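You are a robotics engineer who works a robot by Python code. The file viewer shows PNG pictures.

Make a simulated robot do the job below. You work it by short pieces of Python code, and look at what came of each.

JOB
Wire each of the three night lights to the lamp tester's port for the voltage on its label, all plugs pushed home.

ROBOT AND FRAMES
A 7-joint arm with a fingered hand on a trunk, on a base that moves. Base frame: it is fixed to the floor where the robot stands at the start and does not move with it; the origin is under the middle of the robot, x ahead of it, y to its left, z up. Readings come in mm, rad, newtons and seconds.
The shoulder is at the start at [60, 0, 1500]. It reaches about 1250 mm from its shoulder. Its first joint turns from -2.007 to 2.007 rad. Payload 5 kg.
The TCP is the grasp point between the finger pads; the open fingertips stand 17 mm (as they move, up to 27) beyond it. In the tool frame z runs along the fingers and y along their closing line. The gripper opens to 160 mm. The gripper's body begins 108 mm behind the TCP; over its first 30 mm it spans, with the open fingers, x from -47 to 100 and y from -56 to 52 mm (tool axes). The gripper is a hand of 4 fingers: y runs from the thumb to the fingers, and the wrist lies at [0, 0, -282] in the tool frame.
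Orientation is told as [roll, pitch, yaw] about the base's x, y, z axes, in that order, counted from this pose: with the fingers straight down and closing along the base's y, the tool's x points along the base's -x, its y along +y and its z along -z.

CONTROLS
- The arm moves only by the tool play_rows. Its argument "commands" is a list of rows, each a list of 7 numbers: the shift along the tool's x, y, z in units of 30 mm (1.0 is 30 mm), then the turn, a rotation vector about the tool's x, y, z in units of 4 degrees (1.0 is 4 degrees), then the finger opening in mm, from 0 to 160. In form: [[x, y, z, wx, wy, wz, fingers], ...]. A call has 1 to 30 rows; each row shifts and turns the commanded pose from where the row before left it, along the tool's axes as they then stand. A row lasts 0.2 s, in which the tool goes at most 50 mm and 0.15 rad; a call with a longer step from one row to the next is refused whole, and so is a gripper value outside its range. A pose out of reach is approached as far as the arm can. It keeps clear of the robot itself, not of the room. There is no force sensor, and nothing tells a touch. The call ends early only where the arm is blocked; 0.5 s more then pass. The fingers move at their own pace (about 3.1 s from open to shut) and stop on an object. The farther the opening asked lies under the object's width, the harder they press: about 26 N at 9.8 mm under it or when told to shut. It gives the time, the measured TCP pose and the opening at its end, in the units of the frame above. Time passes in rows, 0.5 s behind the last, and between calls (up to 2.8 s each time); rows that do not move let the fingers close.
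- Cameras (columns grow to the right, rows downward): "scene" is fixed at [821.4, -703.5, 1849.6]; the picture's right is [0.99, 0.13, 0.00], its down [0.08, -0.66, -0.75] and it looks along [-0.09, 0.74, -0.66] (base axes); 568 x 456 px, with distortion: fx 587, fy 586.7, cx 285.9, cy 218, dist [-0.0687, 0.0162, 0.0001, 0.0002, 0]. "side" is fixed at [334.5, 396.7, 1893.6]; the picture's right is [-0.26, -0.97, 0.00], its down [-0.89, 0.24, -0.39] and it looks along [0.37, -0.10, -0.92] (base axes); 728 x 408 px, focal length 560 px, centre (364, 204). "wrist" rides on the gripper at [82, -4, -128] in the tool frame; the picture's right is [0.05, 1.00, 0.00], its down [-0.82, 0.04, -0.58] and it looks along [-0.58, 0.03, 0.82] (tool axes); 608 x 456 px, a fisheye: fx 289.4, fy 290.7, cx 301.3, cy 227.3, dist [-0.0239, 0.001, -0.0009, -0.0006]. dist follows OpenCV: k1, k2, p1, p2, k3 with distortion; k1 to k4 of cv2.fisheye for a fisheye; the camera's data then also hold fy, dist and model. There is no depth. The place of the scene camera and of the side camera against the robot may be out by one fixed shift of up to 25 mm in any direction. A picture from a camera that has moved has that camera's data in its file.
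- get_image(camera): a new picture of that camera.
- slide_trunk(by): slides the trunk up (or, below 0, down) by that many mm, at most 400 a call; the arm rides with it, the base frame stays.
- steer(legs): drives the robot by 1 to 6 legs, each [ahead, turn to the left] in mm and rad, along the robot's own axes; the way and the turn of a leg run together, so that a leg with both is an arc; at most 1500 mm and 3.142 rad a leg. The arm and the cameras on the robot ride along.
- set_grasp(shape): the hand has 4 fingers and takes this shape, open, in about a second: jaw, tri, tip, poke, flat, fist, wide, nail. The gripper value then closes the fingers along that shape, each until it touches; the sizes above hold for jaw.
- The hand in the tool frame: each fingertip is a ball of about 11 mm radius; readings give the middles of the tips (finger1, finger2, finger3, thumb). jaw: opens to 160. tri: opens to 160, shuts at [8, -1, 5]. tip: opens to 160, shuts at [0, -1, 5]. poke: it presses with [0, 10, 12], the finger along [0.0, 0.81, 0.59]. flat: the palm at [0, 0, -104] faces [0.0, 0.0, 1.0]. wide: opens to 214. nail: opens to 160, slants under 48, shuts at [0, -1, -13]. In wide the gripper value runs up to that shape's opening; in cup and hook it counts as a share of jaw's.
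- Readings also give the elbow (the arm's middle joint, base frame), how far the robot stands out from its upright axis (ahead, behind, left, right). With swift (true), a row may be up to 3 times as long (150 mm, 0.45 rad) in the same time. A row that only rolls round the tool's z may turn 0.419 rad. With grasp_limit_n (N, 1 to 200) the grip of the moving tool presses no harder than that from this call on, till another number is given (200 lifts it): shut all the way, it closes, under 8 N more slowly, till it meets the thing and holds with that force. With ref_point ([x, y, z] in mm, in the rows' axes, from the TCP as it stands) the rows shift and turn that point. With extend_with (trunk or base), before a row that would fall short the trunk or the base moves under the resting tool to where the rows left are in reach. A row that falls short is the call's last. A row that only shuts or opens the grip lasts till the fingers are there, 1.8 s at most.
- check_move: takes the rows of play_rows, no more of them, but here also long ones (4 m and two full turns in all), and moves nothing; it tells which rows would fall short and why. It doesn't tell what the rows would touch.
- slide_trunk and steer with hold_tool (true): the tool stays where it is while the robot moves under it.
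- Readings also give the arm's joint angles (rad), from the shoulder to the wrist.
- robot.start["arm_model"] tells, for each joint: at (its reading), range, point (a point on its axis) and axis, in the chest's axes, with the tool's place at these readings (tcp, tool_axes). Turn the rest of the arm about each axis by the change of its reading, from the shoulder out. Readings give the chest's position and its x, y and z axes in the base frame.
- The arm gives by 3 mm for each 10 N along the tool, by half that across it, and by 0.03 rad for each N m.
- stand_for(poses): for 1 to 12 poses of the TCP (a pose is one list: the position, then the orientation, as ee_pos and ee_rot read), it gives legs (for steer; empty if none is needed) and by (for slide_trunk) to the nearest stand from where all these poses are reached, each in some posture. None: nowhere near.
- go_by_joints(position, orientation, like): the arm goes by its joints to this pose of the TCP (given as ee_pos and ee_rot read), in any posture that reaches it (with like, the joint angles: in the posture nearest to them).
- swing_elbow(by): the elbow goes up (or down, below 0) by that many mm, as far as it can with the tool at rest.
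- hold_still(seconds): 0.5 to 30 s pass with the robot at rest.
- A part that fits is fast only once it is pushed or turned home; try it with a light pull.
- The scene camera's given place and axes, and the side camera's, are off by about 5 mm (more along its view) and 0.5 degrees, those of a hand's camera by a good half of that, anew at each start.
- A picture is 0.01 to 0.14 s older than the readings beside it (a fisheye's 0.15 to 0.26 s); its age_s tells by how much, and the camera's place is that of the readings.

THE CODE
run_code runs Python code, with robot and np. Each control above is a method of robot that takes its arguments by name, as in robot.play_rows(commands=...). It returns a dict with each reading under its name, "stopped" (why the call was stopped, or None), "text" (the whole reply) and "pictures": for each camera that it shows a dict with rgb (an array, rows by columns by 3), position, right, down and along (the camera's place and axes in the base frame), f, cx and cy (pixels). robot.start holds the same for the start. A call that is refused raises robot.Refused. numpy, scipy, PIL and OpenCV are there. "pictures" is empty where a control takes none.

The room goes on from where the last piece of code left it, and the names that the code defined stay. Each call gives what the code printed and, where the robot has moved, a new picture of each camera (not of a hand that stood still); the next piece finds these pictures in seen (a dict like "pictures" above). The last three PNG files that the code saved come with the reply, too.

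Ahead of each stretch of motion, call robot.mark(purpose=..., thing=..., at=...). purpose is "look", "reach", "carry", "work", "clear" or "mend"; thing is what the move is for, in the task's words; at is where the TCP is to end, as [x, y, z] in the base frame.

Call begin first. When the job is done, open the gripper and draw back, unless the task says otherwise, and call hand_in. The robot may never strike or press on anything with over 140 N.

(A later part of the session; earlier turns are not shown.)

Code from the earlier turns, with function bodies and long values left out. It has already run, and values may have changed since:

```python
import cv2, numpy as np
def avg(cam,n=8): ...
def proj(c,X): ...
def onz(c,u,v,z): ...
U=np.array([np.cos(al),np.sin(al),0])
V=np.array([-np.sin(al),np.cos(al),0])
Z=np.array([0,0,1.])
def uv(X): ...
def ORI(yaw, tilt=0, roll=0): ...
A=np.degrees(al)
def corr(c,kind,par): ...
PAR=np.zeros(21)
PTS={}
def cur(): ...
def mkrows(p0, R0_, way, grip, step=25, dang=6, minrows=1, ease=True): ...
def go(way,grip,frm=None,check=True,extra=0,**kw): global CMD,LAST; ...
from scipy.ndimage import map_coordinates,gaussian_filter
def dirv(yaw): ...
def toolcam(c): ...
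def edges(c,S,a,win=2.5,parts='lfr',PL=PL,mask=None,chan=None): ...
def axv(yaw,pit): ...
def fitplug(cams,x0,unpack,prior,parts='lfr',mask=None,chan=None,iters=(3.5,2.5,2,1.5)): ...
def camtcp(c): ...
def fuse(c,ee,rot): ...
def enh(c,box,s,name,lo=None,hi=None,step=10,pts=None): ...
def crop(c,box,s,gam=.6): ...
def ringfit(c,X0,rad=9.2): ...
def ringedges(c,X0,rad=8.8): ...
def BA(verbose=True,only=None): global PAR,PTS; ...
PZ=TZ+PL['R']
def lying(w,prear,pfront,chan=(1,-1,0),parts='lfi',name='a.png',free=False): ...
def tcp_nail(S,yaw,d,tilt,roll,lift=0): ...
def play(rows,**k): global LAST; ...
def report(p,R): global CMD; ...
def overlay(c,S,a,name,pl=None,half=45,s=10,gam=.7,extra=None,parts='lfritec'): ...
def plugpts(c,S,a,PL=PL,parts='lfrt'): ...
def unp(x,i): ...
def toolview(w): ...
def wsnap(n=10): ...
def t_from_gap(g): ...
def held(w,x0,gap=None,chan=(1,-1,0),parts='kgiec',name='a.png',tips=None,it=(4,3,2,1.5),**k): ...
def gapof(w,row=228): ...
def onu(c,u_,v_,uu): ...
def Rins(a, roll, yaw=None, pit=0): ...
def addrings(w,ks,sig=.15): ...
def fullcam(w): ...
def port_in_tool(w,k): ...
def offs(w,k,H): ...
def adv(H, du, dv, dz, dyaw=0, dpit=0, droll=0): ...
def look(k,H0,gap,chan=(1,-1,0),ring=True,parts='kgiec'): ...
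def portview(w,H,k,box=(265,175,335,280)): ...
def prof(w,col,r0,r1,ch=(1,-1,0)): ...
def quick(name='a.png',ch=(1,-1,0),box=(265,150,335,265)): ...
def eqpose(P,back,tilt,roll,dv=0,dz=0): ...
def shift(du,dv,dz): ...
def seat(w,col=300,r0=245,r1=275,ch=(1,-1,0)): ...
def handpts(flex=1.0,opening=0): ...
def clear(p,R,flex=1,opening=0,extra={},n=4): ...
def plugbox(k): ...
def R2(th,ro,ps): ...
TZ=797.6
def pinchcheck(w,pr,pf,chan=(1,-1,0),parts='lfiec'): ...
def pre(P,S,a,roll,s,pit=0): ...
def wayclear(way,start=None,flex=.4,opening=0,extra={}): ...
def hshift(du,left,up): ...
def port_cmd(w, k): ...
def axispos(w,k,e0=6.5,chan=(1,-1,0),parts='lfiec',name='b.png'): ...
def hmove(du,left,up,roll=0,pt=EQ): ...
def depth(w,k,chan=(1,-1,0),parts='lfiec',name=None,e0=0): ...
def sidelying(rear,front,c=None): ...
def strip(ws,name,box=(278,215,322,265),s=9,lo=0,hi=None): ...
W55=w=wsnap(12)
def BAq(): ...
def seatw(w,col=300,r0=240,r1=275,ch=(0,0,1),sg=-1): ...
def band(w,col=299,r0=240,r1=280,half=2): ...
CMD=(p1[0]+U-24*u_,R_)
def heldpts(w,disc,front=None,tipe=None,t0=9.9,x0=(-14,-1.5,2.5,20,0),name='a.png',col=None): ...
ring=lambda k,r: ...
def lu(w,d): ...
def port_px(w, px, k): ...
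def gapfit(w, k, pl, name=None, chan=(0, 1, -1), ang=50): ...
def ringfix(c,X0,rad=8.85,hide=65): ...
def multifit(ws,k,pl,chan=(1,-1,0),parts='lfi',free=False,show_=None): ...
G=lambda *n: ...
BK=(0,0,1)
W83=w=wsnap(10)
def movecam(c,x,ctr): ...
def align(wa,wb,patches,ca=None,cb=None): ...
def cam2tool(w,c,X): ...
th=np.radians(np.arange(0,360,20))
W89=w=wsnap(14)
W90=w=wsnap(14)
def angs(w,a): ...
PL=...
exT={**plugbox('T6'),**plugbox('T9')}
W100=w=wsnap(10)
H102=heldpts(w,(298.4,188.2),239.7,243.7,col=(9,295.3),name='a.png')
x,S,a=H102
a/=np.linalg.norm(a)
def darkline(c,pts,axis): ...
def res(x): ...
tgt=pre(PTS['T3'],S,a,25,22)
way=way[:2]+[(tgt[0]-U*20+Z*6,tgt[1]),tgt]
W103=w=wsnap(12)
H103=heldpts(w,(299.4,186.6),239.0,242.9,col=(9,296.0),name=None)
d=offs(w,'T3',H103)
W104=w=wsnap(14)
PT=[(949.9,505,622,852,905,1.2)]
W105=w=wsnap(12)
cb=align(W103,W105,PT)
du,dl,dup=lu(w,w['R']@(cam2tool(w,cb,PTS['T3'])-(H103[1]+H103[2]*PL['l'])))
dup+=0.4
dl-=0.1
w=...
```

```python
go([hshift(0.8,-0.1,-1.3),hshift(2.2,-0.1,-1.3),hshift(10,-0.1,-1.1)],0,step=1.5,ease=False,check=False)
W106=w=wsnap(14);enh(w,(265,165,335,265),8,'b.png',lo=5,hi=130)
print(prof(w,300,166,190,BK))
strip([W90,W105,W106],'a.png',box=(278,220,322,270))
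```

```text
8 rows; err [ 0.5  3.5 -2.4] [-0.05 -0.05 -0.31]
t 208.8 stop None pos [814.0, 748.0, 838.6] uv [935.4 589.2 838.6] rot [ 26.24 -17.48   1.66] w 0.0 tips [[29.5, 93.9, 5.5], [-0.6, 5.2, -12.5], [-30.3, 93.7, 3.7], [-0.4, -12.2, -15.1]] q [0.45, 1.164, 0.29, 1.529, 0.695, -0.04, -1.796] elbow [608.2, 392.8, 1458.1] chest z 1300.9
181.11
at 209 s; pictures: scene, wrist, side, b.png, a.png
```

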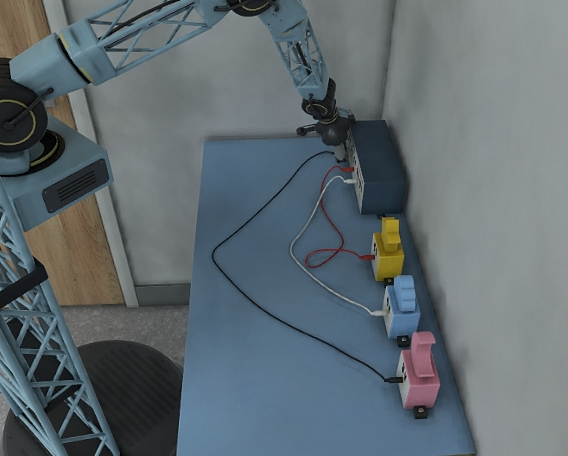

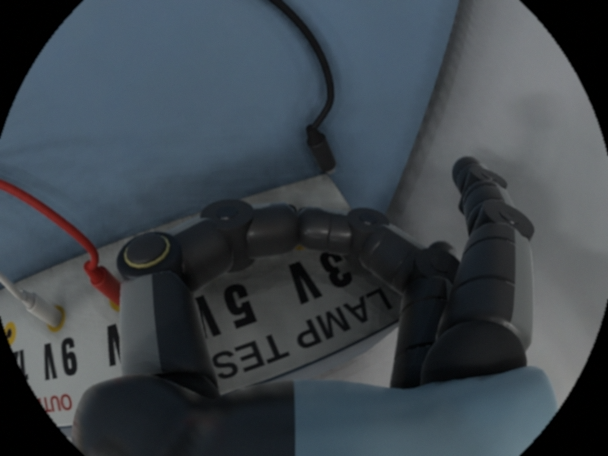

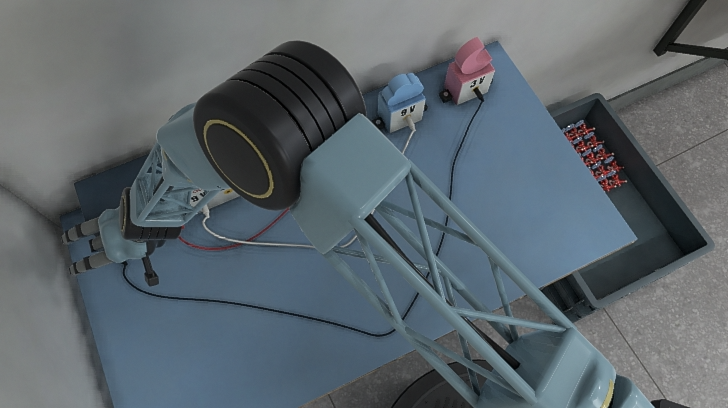

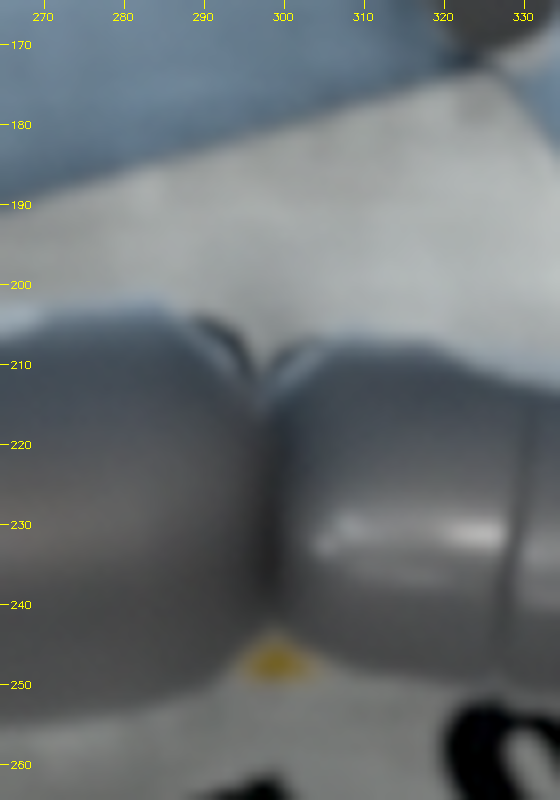

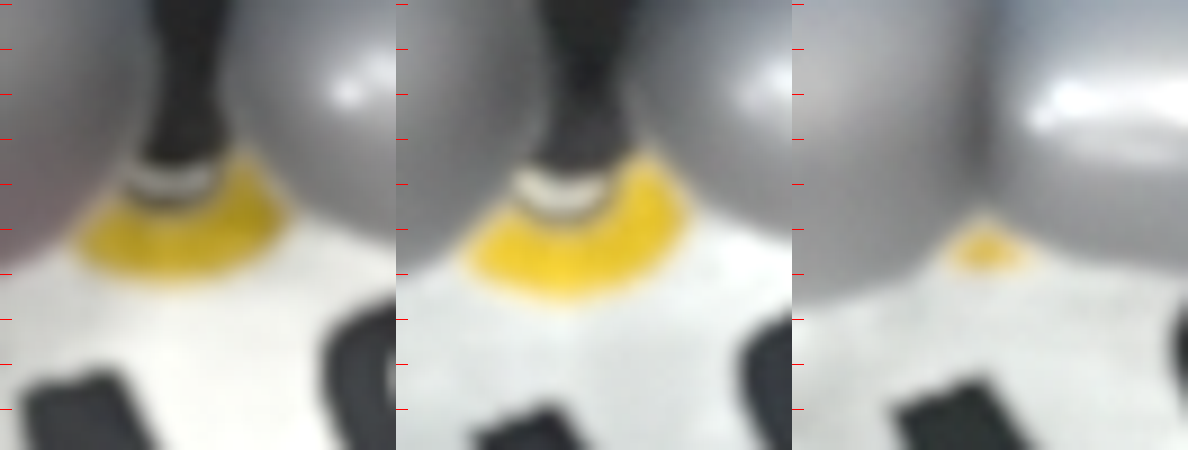

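```python
enh(w,(285,105,365,195),9,'b.png',lo=5,hi=130)
cb=align(W103,W106,PT)
print(lu(w,w['R']@(cam2tool(w,cb,PTS['T3'])-(H103[1]+H103[2]*PL['l']))))
Sx,yx=lying(w,(317,140),(327,164),chan=BK,parts='lfec',name='a.png')
print(yx-A,uv(Sx),uv(Sx+dirv(yx)*9.2),uv(Sx-dirv(yx)*36))
c=corr(w,'wrist',PAR);print([uv(onz(c,*p_,800)) for p_ in[(326,173),(300,180),(320,122),(331,100),(328,70),(310,40),(272,0)]])
```

```text
align [-2.12 -1.74  0.46  0.01 -0.02 -0.48] sd [0.15 0.06 0.06 0.06 0.13 0.2 ] rms 1.17
du -6.0 left 1.65 up 1.2
(np.float64(-5.99573595264332), np.float64(1.6452663208127247), np.float64(1.2018227727545907))
shoulder [813.09 783.02  35.16   5.58  25.82] sd [0.14 0.13 0.34 0.05 0.2 ] rms 0.67 uv [940.8 623.8 803.9]
24.785907879065675 [940.8 623.8 803.9] [949.1 627.7 803.9] [908.1 608.7 803.9]
[array([953.6, 626.3, 800. ]), array([953.3, 606.4, 800. ]), array([908.5, 617.1, 800. ]), array([894.3, 622.8, 800. ]), array([874.7, 618.7, 800. ]), array([856.6, 607.2, 800. ]), array([834.8, 588.2, 800. ])]
at 209 s; pictures: b.png, a.png
```

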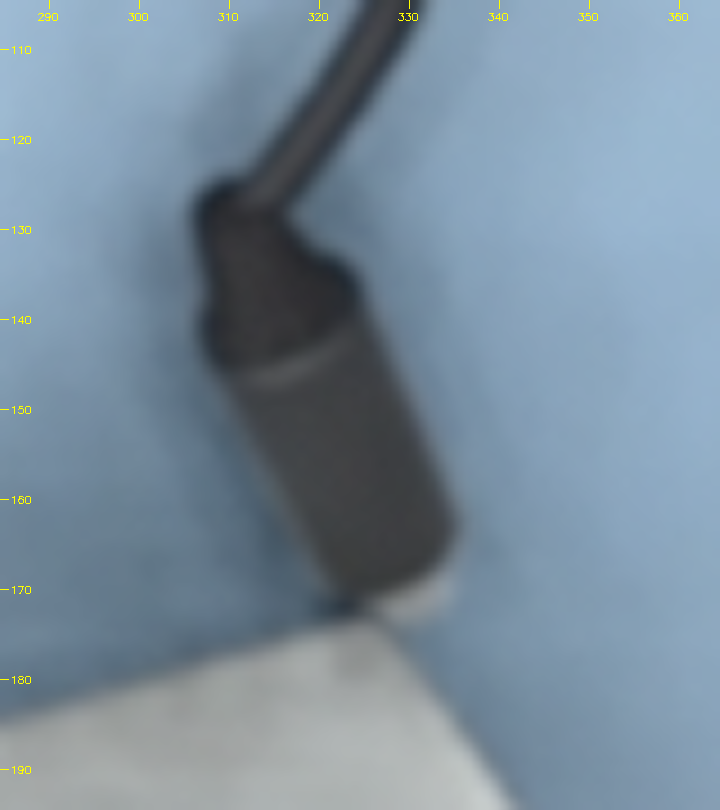

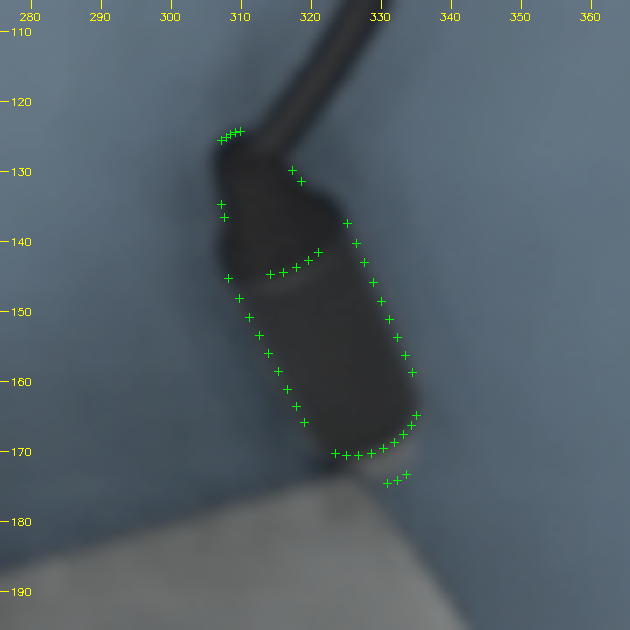

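```python
def trace(c,pts,z=799.8,half=9):
    I=gaussian_filter(c['flt'][...,2],1.0);P=np.array(pts,float);out=[]
    for i,p in enumerate(P):
        t=P[min(i+1,len(P)-1)]-P[max(i-1,0)];n=np.array([-t[1],t[0]])/np.linalg.norm(t);s=np.arange(-half,half+.1,.1);q=p+s[:,None]*n
        v=map_coordinates(I,[q[:,1],q[:,0]],order=1,mode='nearest');wt=np.clip((v.max()+v.min())/2-v,0,None);out.append((q*wt[:,None]).sum(0)/wt.sum())
    out=np.array(out);return out,np.array([onz(c,*p,z) for p in out])
px,CB=trace(cb,[(324,110),(330,95),(330,78),(324,58),(312,40),(296,21),(280,7)])
print(np.array([uv(p) for p in CB]))
sd=avg('side',8);Cd=corr(sd,'side',PAR)
px2,CB2=trace(Cd,[(124,272),(128,283),(140,292),(160,298),(185,301),(220,306)],half=4)
print(np.array([uv(p) for p in CB2]))
enh(w,(240,0,380,200),4,'a.png',lo=5,hi=130,pts=px)
F1=np.array([29.8,94.2,5.0])
Rp=ORI(A-8,22,3)
Q=CB[3].copy();Q[2]=TZ+3.7+10.6
pp=Q-Rp@F1
print(uv(pp),clear(pp,Rp,1,0,exT,5))
D=-(0.55*U+0.835*V)
way=[(CMD[0]-U*30+Z*8,CMD[1]),(pp+Z*18,Rp)]
print(wayclear(way,flex=1,extra=exT))
rows=mkrows(*CMD,way+[(pp,Rp),(pp+D*95,Rp)],0,step=22,dang=6);print(len(rows),robot.check_move(commands=rows)['text'])
```

```text
[[899.5 618.7 799.8]
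 [889.4 620.8 799.8]
 [878.3 618.5 799.8]
 [866.2 613.6 799.8]
 [855.1 607.3 799.8]
 [844.1 599.1 799.8]
 [835.9 591.8 799.8]]
[[893.7 617.1 799.8]
 [869.  612.7 799.8]
 [843.1 596.3 799.8]
 [815.6 564.9 799.8]
 [789.9 522.5 799.8]
 [752.9 463.  799.8]]
[878.5 516.1 822.7] [(3.7, 'f1', 'table'), (18.1, 'f3', 'tester'), (24.7, 'th', 'table'), (26.0, 'f2', 'table'), (26.1, 'f3', 'table')]
[(4.4, 'f3', 'tester'), (14.5, 'f3', 'tester')]
13 every row is in reach
fingertips at the last pose, as now bent (base frame): [[705.0, 674.0, 811.0], [730.0, 584.0, 835.0], [760.0, 675.0, 835.0], [729.0, 567.0, 836.0]]
at 209 s; pictures: scene, wrist, side, a.png
```

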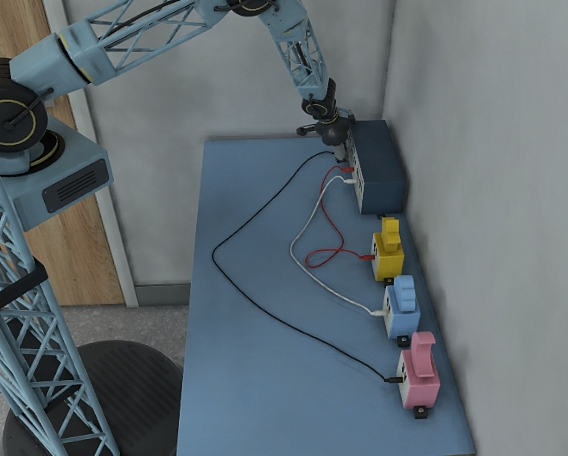

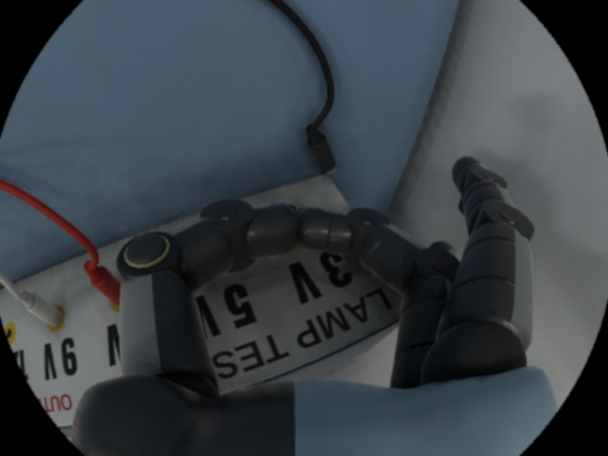

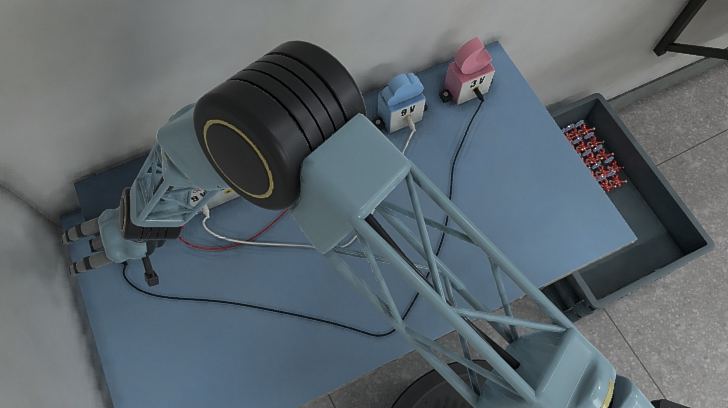

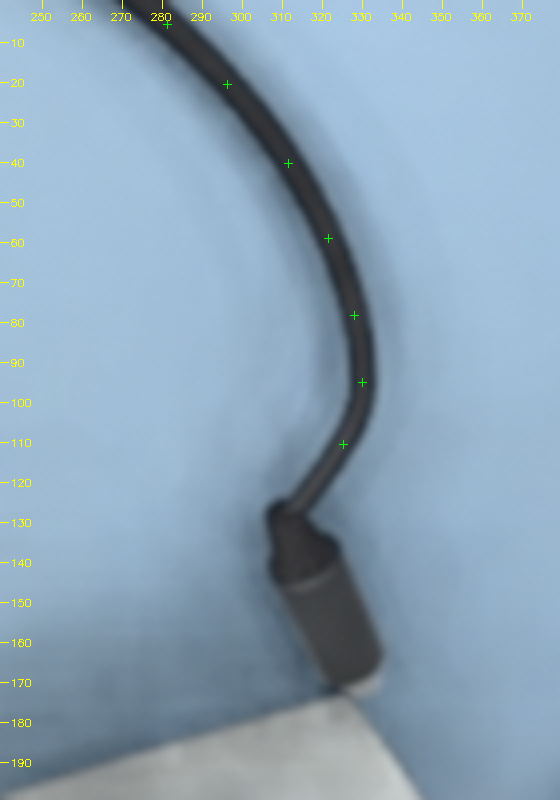

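```python
Q=CB[4].copy();Q[2]=TZ+3.7+10.6
pp=Q-Rp@F1
way=[(CMD[0]-U*40+Z*10-V*4,CMD[1]),(pp+Z*14,Rp)]
print(wayclear(way,flex=1,extra=exT))
robot.mark(purpose='mend',thing="black cable behind its fallen plug",at=[round(float(x),1) for x in pp])
go(way,0,step=22,dang=6,check=False,extra=1)
W107=w=wsnap(12);enh(w,(390,80,550,260),5,'a.png',lo=5,hi=130)
```

```text
[(4.4, 'f3', 'tester'), (17.7, 'f1', 'table')]
8 rows; err [-0.7  2.3 -0.5] [ 0.02  0.37 -0.12]
t 211.2 stop None pos [760.8, 659.9, 836.2] uv [867.2 512.1 836.2] rot [  3.27 -21.6    1.03] w 0.0 tips [[29.5, 93.9, 5.5], [-0.6, 5.2, -12.5], [-29.4, 95.3, 4.4], [-0.4, -12.2, -15.1]] q [-0.213, 1.145, -0.485, 1.677, 0.988, 0.183, -1.525] elbow [396.5, 568.1, 1471.8] chest z 1300.5
at 211 s; pictures: scene, wrist, side, a.png
```

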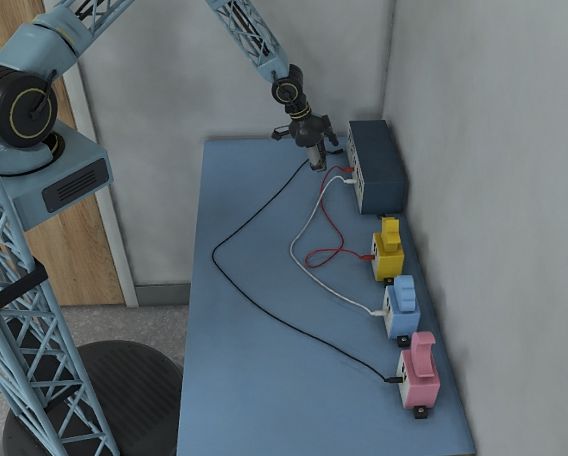

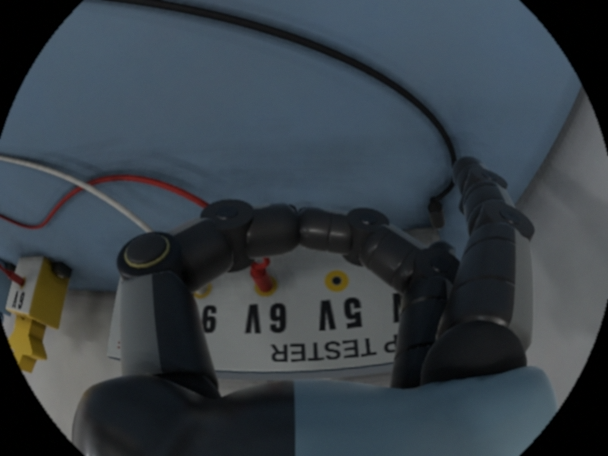

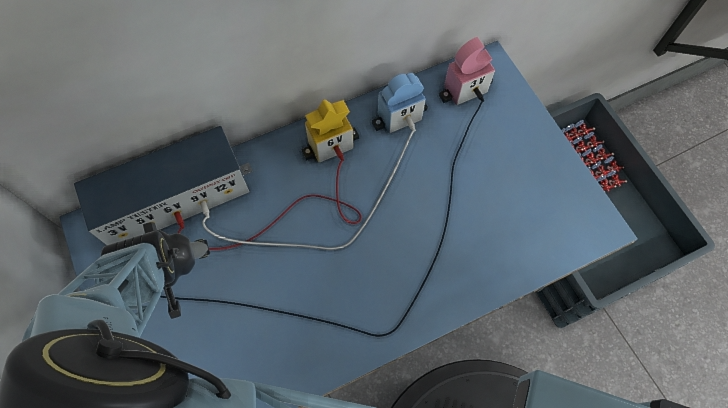

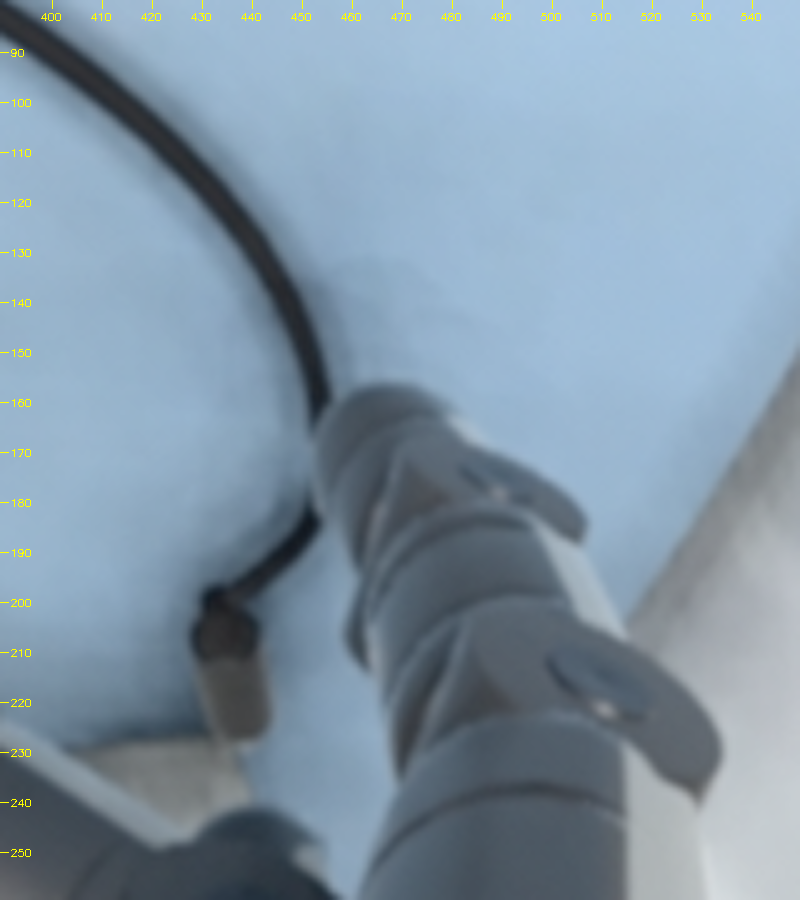

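```python
addrings(w,['T5']);BAq();c=fullcam(w)
px,CBn=trace(c,[(400,91),(414,101),(427,113),(438,126),(446,138),(451,150)],half=6)
print(np.array([uv(p) for p in CBn]))
t=toolcam(w)
def tool2world(w,c,q):
    t=toolcam(w);X=q-t['position'];return c['position']+(X@t['right'])*c['right']+(X@t['down'])*c['down']+(X@t['along'])*c['along']
f1=tool2world(w,c,F1);print('f1',uv(f1),proj(c,f1))
# nearest point of the cable
from scipy.interpolate import CubicSpline
sp=CubicSpline(np.arange(len(CBn)),CBn);ts=np.linspace(0,len(CBn)-.5,200);C_=sp(ts);i=np.linalg.norm((C_-f1)[:,:2],axis=1).argmin()
dq=(C_[i]-f1)*[1,1,0];print('offset',dq@U,dq@V,'height of ball bottom over cable top',f1[2]-10.6-TZ-3.7)
cir=lambda ctr,r:ctr+r*(np.outer(np.cos(th),c['right'])+np.outer(np.sin(th),c['down']))
vd=(f1-c['position']);vd/=np.linalg.norm(vd);e1=np.cross(vd,Z);e1/=np.linalg.norm(e1);e2=np.cross(vd,e1)
enh(w,(410,110,510,210),8,'a.png',lo=5,hi=130,pts=np.vstack([px,proj(c,f1+10.6*(np.outer(np.cos(th),e1)+np.outer(np.sin(th),e2))),proj(c,np.array([[f1[0],f1[1],799.8]]))]))
```

```text
T5 [336.22 280.44] [ 0.8  -1.01  8.78]
[[817.5 568.4 799.8]
 [824.  577.  799.8]
 [831.9 586.3 799.8]
 [841.2 595.5 799.8]
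 [850.7 603.3 799.8]
 [860.9 610.1 799.8]]
f1 [856.  609.2 825.3] [467.17559525 174.05815507]
offset 1.109570372712802 -1.4335508216374535 height of ball bottom over cable top 13.389621276437698
at 211 s; pictures: a.png
```

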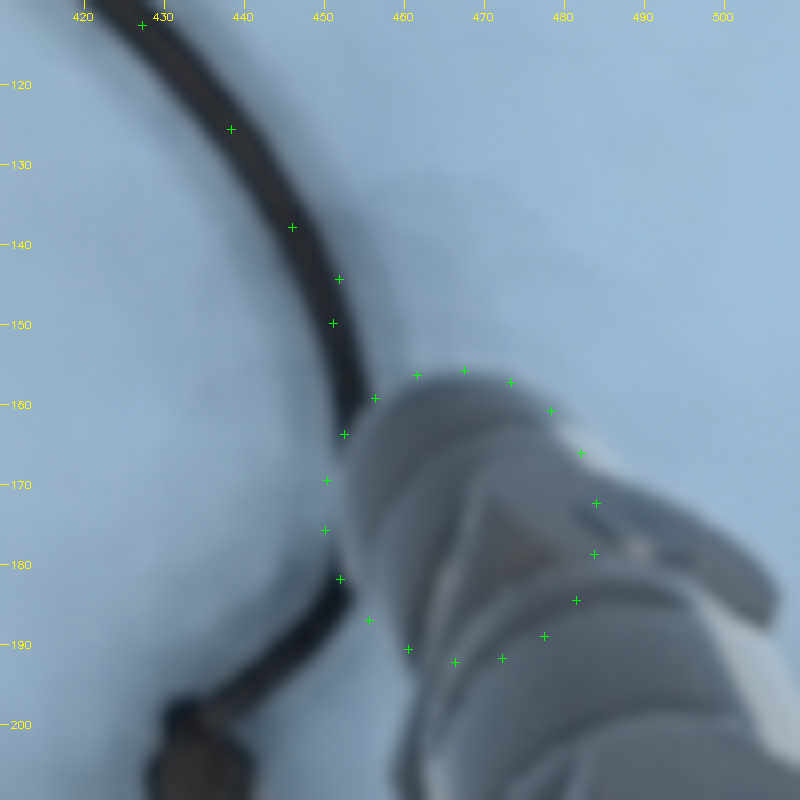

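```python
pp=CMD[0]+dq-Z*16.0
q1=pp-(0.78*U+0.62*V)*30
robot.mark(purpose='mend',thing="draw the fallen black plug into the open by its cable",at=[round(float(x),1) for x in q1-(0.5*U+0.866*V)*62])
go([(pp+Z*6,CMD[1]),(pp,CMD[1])],0,step=5,check=False)
W108=w=wsnap(8);enh(w,(400,110,520,240),6,'b.png',lo=5,hi=130)
go([(q1,CMD[1])],0,step=8,check=False)
W109=w=wsnap(8);enh(w,(400,110,520,240),6,'a.png',lo=5,hi=130)
```

```text
4 rows; err [-0.1  2.4  1.4] [0.55 0.44 0.15]
t 212.3 stop None pos [762.7, 658.8, 822.1] uv [868.8 510.7 822.1] rot [  3.84 -21.54   1.09] w 0.0 tips [[30.3, 93.8, 3.3], [-0.6, 5.2, -12.5], [-29.4, 95.3, 4.4], [-0.4, -12.2, -15.1]] q [-0.178, 1.155, -0.443, 1.67, 0.988, 0.15, -1.545] elbow [414.1, 566.8, 1466.8] chest z 1301.4
5 rows; err [2.3 2.5 2.4] [ 0.24  0.26 -0.09]
t 213.6 stop None pos [745.4, 636.4, 823.1] uv [847.8 491.8 823.1] rot [  3.5  -21.72   0.97] w 0.0 tips [[30.0, 96.1, 4.4], [-0.6, 5.2, -12.5], [-29.4, 95.3, 4.4], [-0.4, -12.2, -15.1]] q [-0.133, 1.107, -0.361, 1.754, 0.974, 0.059, -1.58] elbow [424.7, 547.5, 1487.1] chest z 1301.3
at 214 s; pictures: scene, wrist, side, b.png, a.png
```

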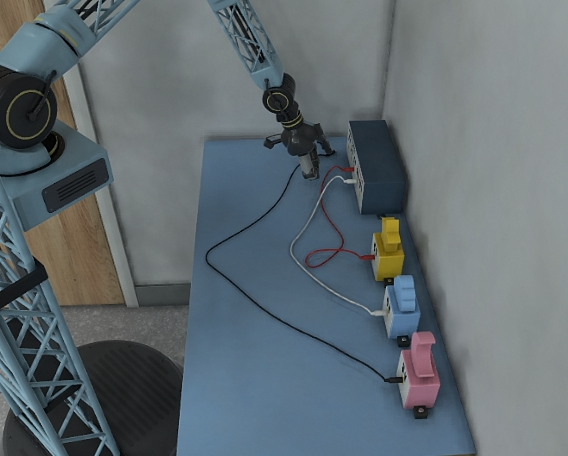

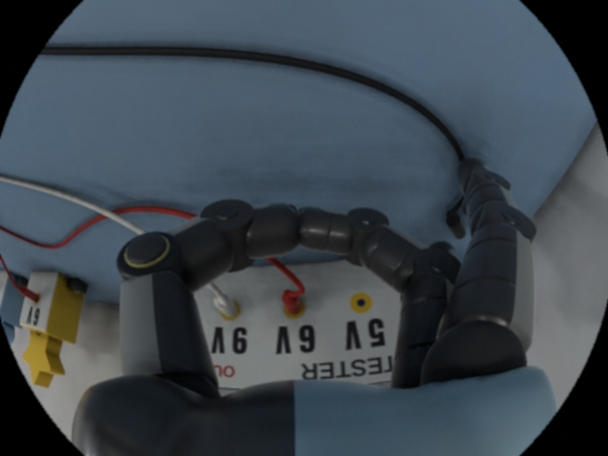

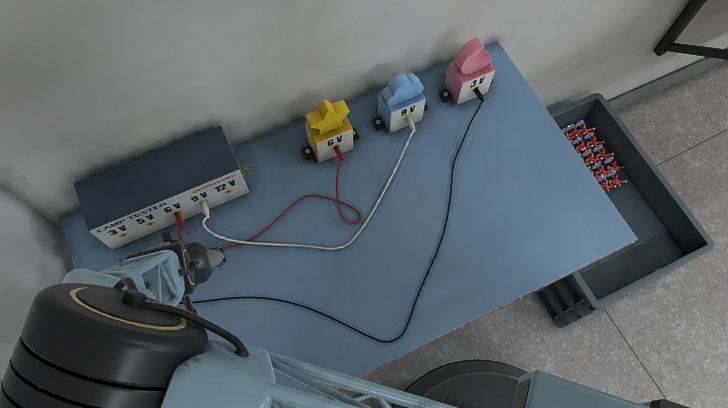

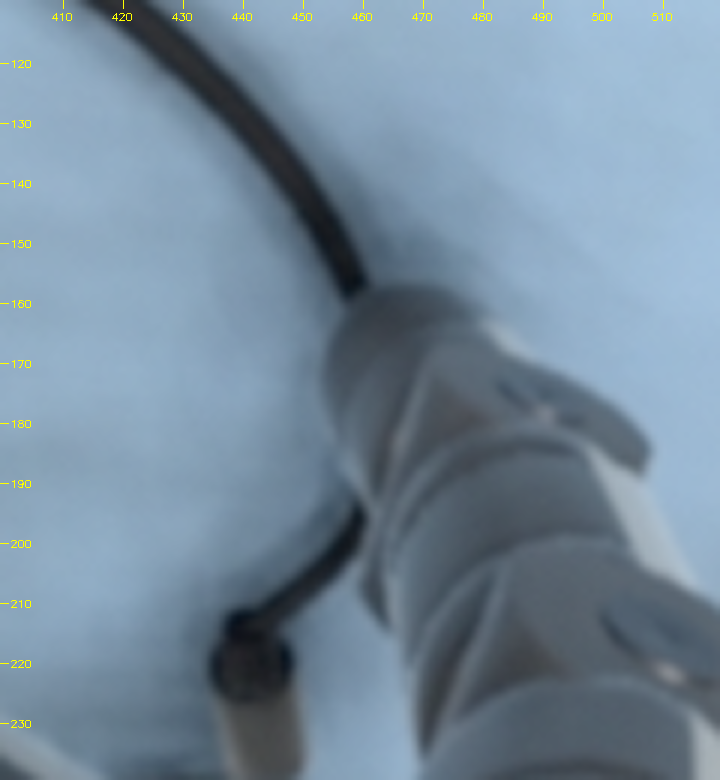

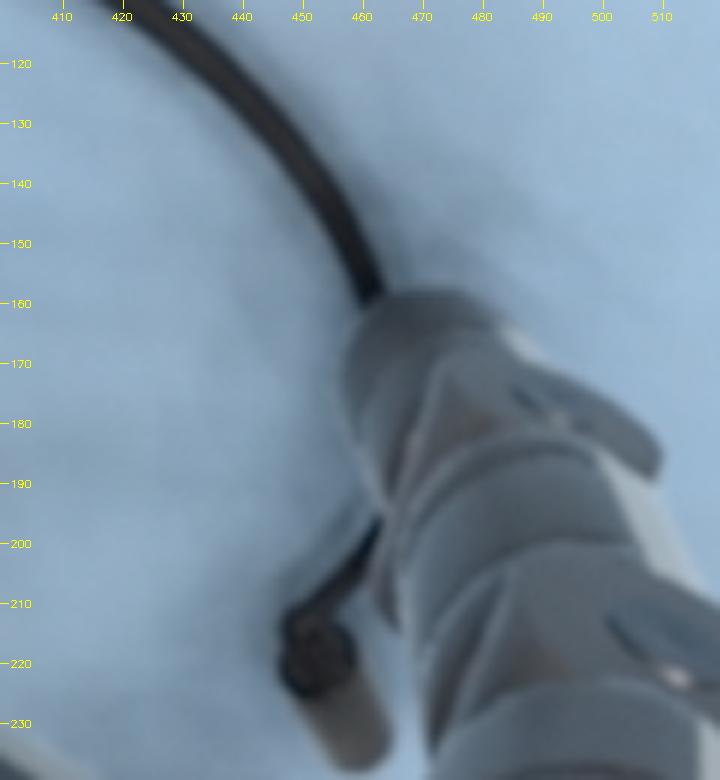

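```python
q2=q1-(0.52*U+0.854*V)*60
go([(q2,CMD[1])],0,step=10,check=False)
W110=w=wsnap(10);enh(w,(400,110,520,260),6,'a.png',lo=5,hi=130)
sc=avg('scene',8);enh(sc,(280,135,350,190),12,'b.png')
```

```text
7 rows; err [-0.3  2.7  0.8] [ 0.4   0.26 -0.08]
t 215.4 stop None pos [721.4, 580.6, 821.5] uv [814.1 441.2 821.5] rot [  3.67 -21.72   0.92] w 0.0 tips [[29.6, 96.8, 2.7], [-0.6, 5.2, -12.5], [-29.4, 95.3, 4.4], [-0.4, -12.2, -15.1]] q [0.052, 1.031, -0.159, 1.901, 0.864, -0.133, -1.609] elbow [479.7, 496.1, 1521.9] chest z 1301.3
at 216 s; pictures: scene, wrist, side, a.png, b.png
```

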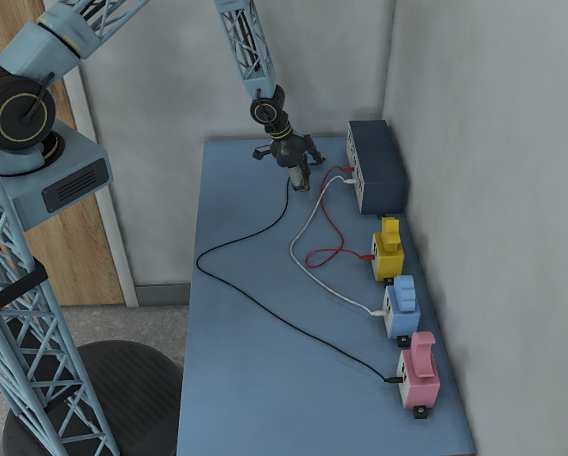

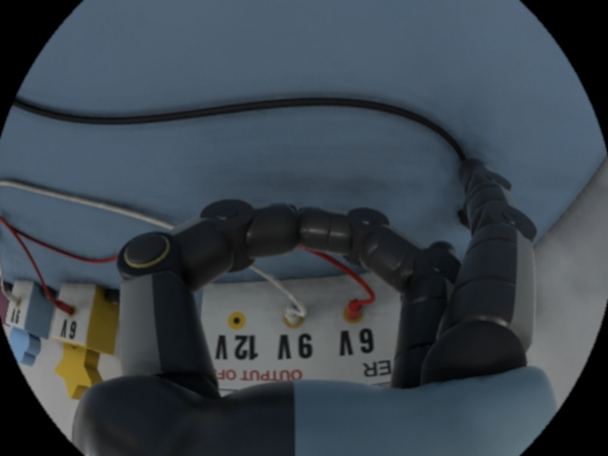

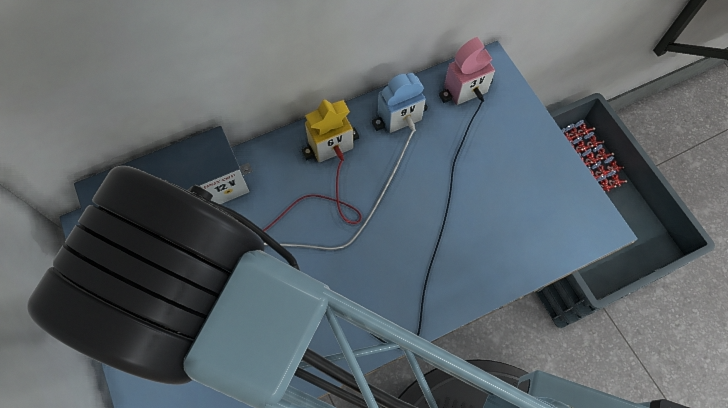

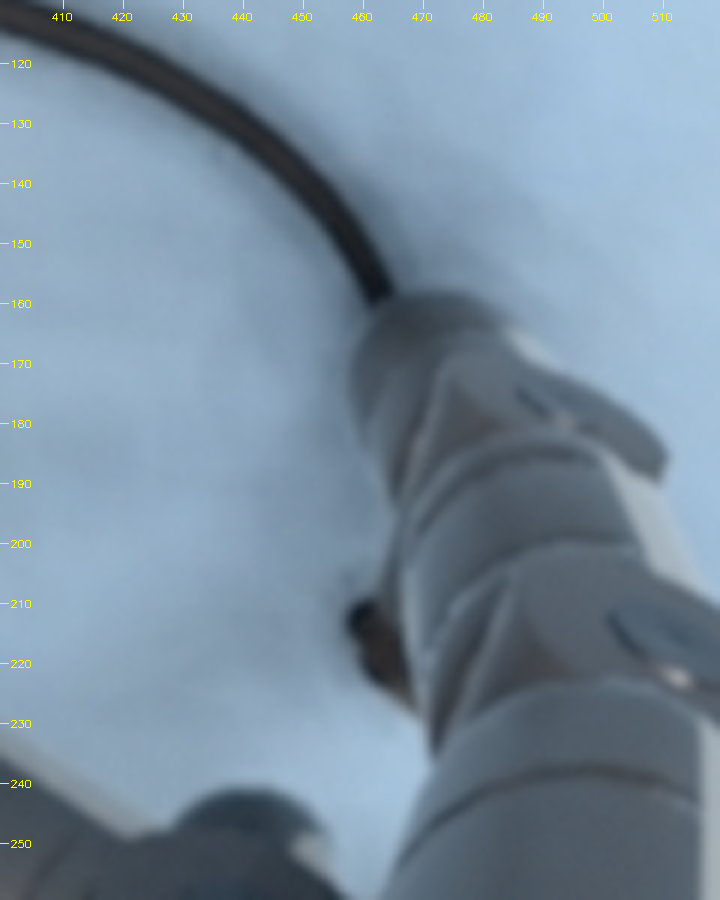

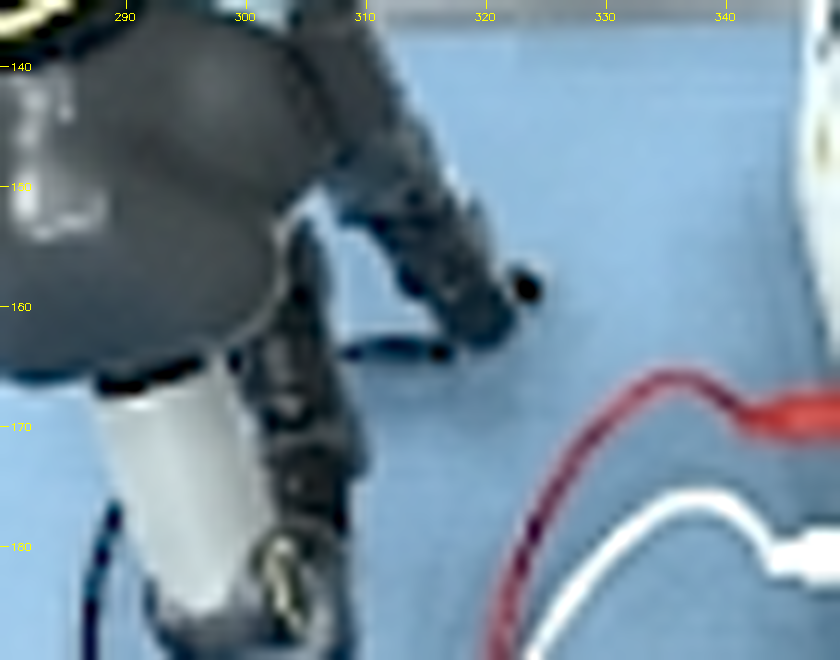

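```python
addrings(w,['T12']);BAq();c=fullcam(w)
rear=onz(c,461,213.5,PZ);fr=onz(corr(sc,'scene',PAR),323.3,158.0,PZ+2)
print(uv(rear),uv(fr),np.linalg.norm((fr-rear)[:2]))
yn=np.degrees(np.arctan2(*(fr-rear)[1::-1]));Sn=rear+dirv(yn)*36;print(yn-A,uv(Sn))
hov=tcp_nail(Sn,yn,22,26,7,34);fin=tcp_nail(Sn,yn,22,26,7.5,-1.6)
print(clear(*fin,0,21,exT,6))
way=[(CMD[0]+Z*22,CMD[1]),(hov[0]+Z*12-dirv(yn)*20,ORI(yn-10,26,7)),hov]
print(wayclear(way,flex=0,opening=21,extra=exT),wayclear(way,flex=1,opening=0,extra=exT))
rows=mkrows(*CMD,way,21,step=22,dang=7);print(len(rows),robot.check_move(commands=rows)['text'])
```

```text
T12 [236.29 320.25] [-0.63 -1.16  8.71]
[856.4 559.  803.9] [876.  581.4 805.9] 29.796888138128324
48.84741211427684 [880.1 586.1 803.9]
[(0.5, 'th', 'table'), (6.6, 'f2', 'table'), (9.5, 'f1', 'table'), (13.5, 'th', 'pT6'), (27.4, 'th', 'tester'), (27.9, 'palm', 'tester')]
[(21.3, 'f1', 'table'), (32.3, 'th', 'pT6'), (25.1, 'th', 'pT6')] [(1.7, 'f1', 'table'), (23.7, 'f1', 'table'), (22.8, 'f1', 'table')]
11 every row is in reach
fingertips at the last pose, as now bent (base frame): [[654.0, 752.0, 833.0], [745.0, 721.0, 849.0], [686.0, 796.0, 858.0], [760.0, 711.0, 849.0]]
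at 216 s; pictures: scene, wrist, side
```

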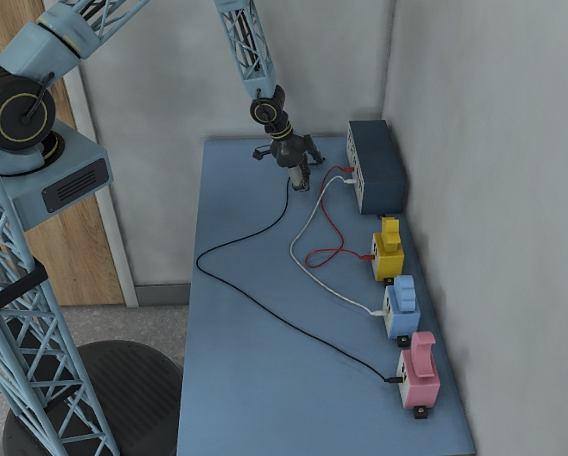

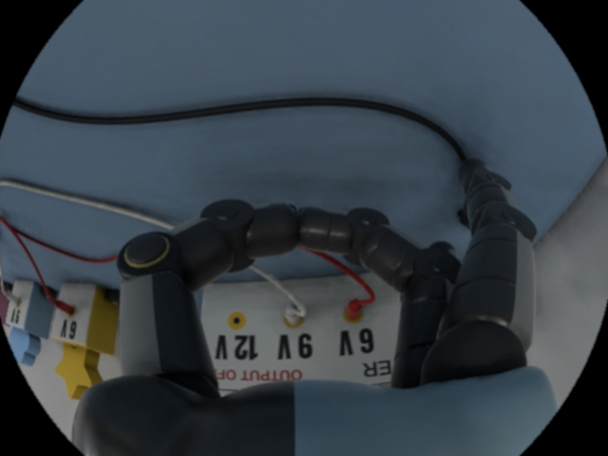

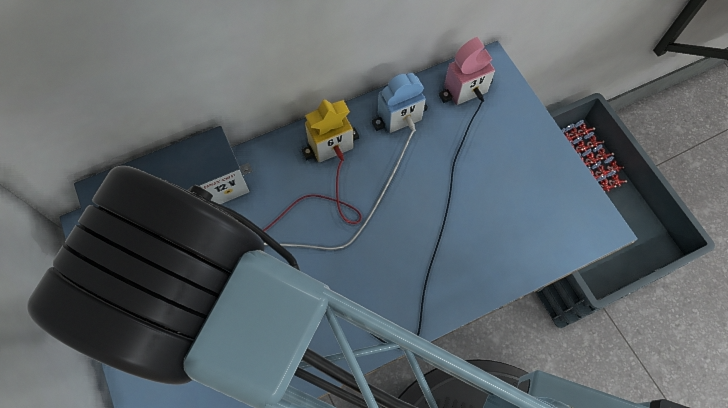

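```python
robot.mark(purpose='mend',thing="pick up the fallen black plug again",at=[round(float(x),1) for x in fin[0]])
go(way,lambda i,n:0 if i<1 else 21,step=22,dang=7,check=False,extra=1)
W111=w=wsnap(12);enh(w,(255,115,345,235),7,'b.png')
```

```text
12 rows; err [2.3 2.3 0. ] [-0.07 -0.19 -0.45]
t 218.4 stop None pos [752.8, 724.0, 837.0] uv [870.8 576.6 837. ] rot [  7.56 -25.84  55.46] w 20.5 tips [[31.0, 123.3, -14.9], [0.2, 21.1, -11.2], [-30.5, 121.9, -12.6], [0.0, -23.1, -13.8]] q [0.473, 1.127, 0.316, 1.634, 0.129, 0.024, -2.112] elbow [608.1, 374.9, 1476.9] chest z 1301.2
at 218 s; pictures: scene, wrist, side, b.png
```

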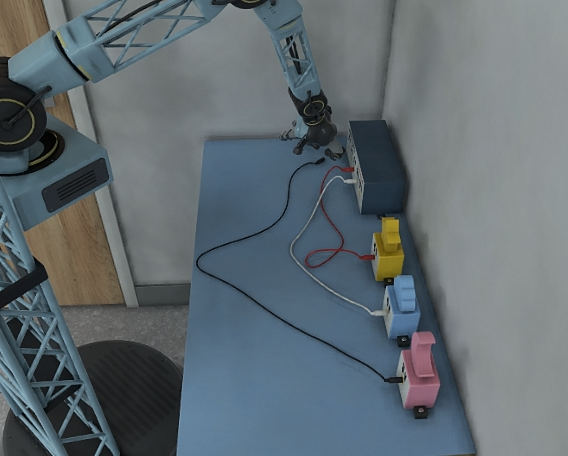

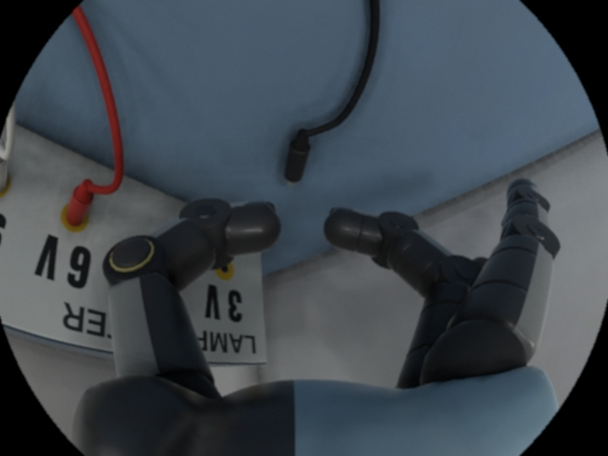

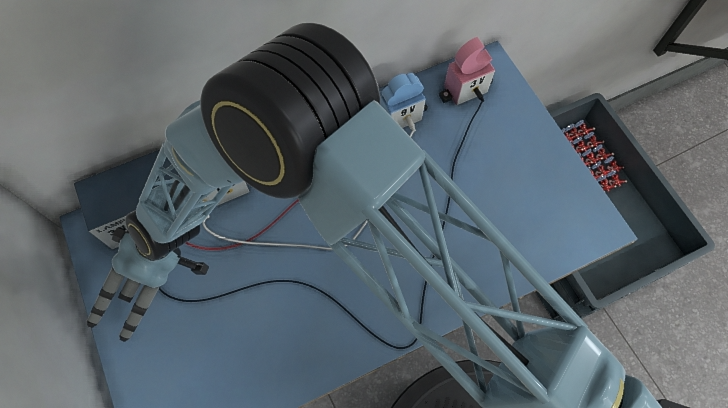

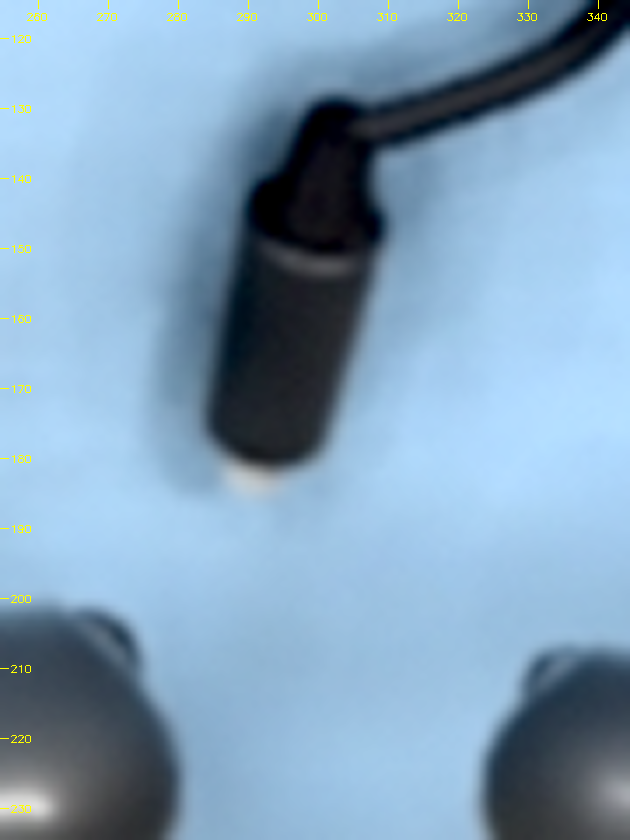

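```python
Sx,yx=lying(w,(299.5,145),(292.5,175),chan=BK,parts='lfec',name='a.png')
t=tcp_nail(Sx,yx,22.5,26,7.5);print(yx-A,t[0]-w['tcp'],CMD[0]-w['tcp'])
cl=clear(*t,0,20,exT,8);print(cl)
assert min(c_[0] for c_ in cl if c_[2]!='table')>6
tg=t[0]+0.6*(CMD[0]-w['tcp'])*[1,1,0]+Z*(-1.7)
go([(tg+Z*13,t[1]),(tg,t[1])],20,step=8,dang=4,check=False)
W112=w=wsnap(10)
print('rear',prof(w,301,180,196,BK),'front',prof(w,299,232,248,BK))
strip([W83,W100,W112],'b.png',box=(262,175,340,250),s=5)
```

```text
shoulder [758.35 729.73  51.33   5.69  26.11] sd [0.1  0.13 0.29 0.04 0.18] rms 0.71 uv [877.3 581.3 803.9]
40.95972192980263 [ -6.07090105  -6.38036792 -34.01874626] [-2.19776454 -2.25008447 -0.16225546]
[(2.1, 'th', 'table'), (8.1, 'f2', 'table'), (11.1, 'f1', 'table'), (12.3, 'th', 'pT6'), (36.0, 'f3', 'wall'), (37.2, 'f3', 'table'), (39.4, 'palm', 'tester'), (41.5, 'th', 'tester')]
6 rows; err [1.6 1.6 3.1] [-0.27 -0.07 -0.19]
t 219.9 stop None pos [746.9, 717.8, 804.5] uv [863.9 571.6 804.5] rot [  8.08 -25.61  47.61] w 21.1 tips [[31.0, 123.3, -14.9], [0.2, 21.1, -11.2], [-30.5, 121.9, -12.6], [0.2, -22.6, -13.8]] q [0.421, 1.164, 0.265, 1.644, 0.197, -0.065, -2.019] elbow [601.0, 403.5, 1460.8] chest z 1301.6
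rear 188.48 front 238.19
at 220 s; pictures: scene, wrist, side, a.png, b.png
```

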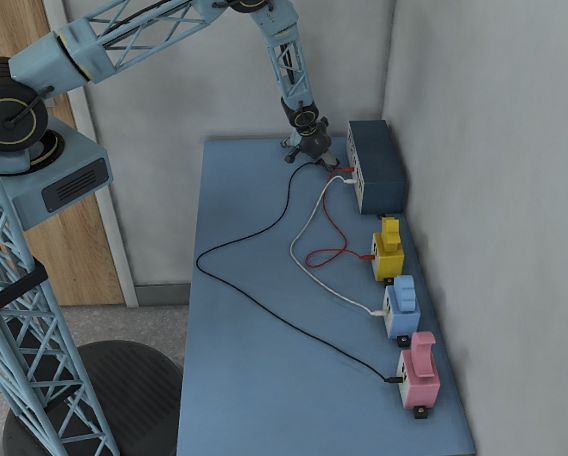

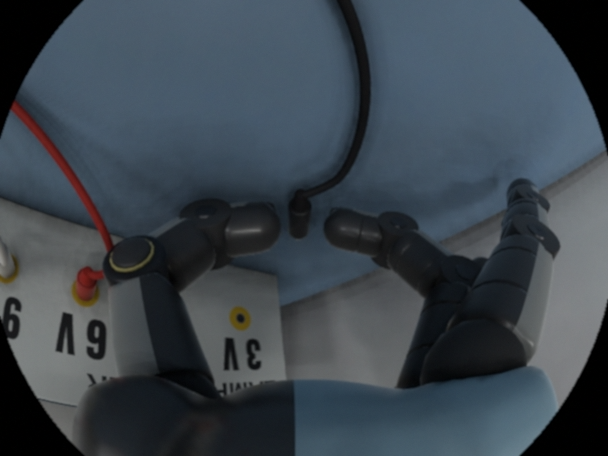

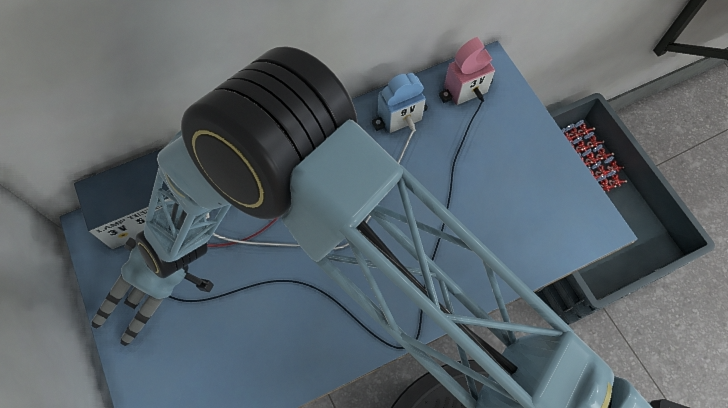

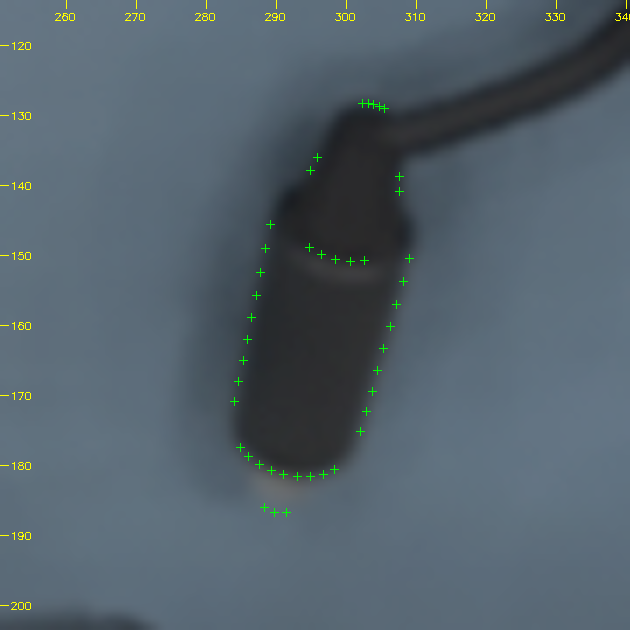

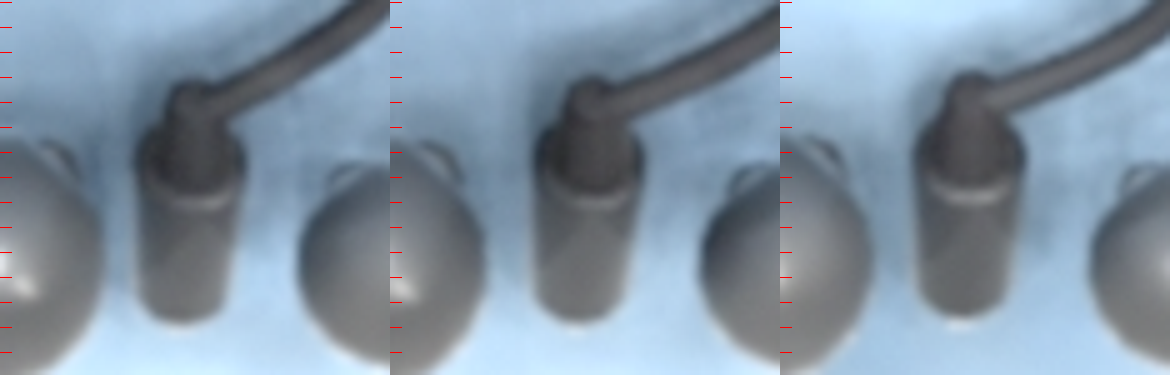

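```python
go([(CMD[0]-Z*1.4-dirv(yx+90)*0.7,CMD[1])],20,step=2,check=False)
W113=w=wsnap(10)
print('rear',prof(w,301,180,196,BK),'front',prof(w,299,232,248,BK))
strip([W83,W112,W113],'b.png',box=(262,175,340,250),s=5)
```

```text
1 rows; err [1.2 0.8 3.2] [-0.52 -0.26 -0.51]
t 220.5 stop None pos [747.1, 716.6, 803.2] uv [863.9 570.4 803.2] rot [  7.73 -25.55  47.44] w 21.3 tips [[31.0, 123.3, -14.9], [0.2, 21.1, -11.2], [-30.5, 121.9, -12.6], [-0.1, -22.2, -14.9]] q [0.415, 1.164, 0.26, 1.642, 0.201, -0.066, -2.018] elbow [597.9, 404.8, 1462.4] chest z 1301.5
rear 190.19 front 239.55
at 221 s; pictures: scene, wrist, side, b.png
```

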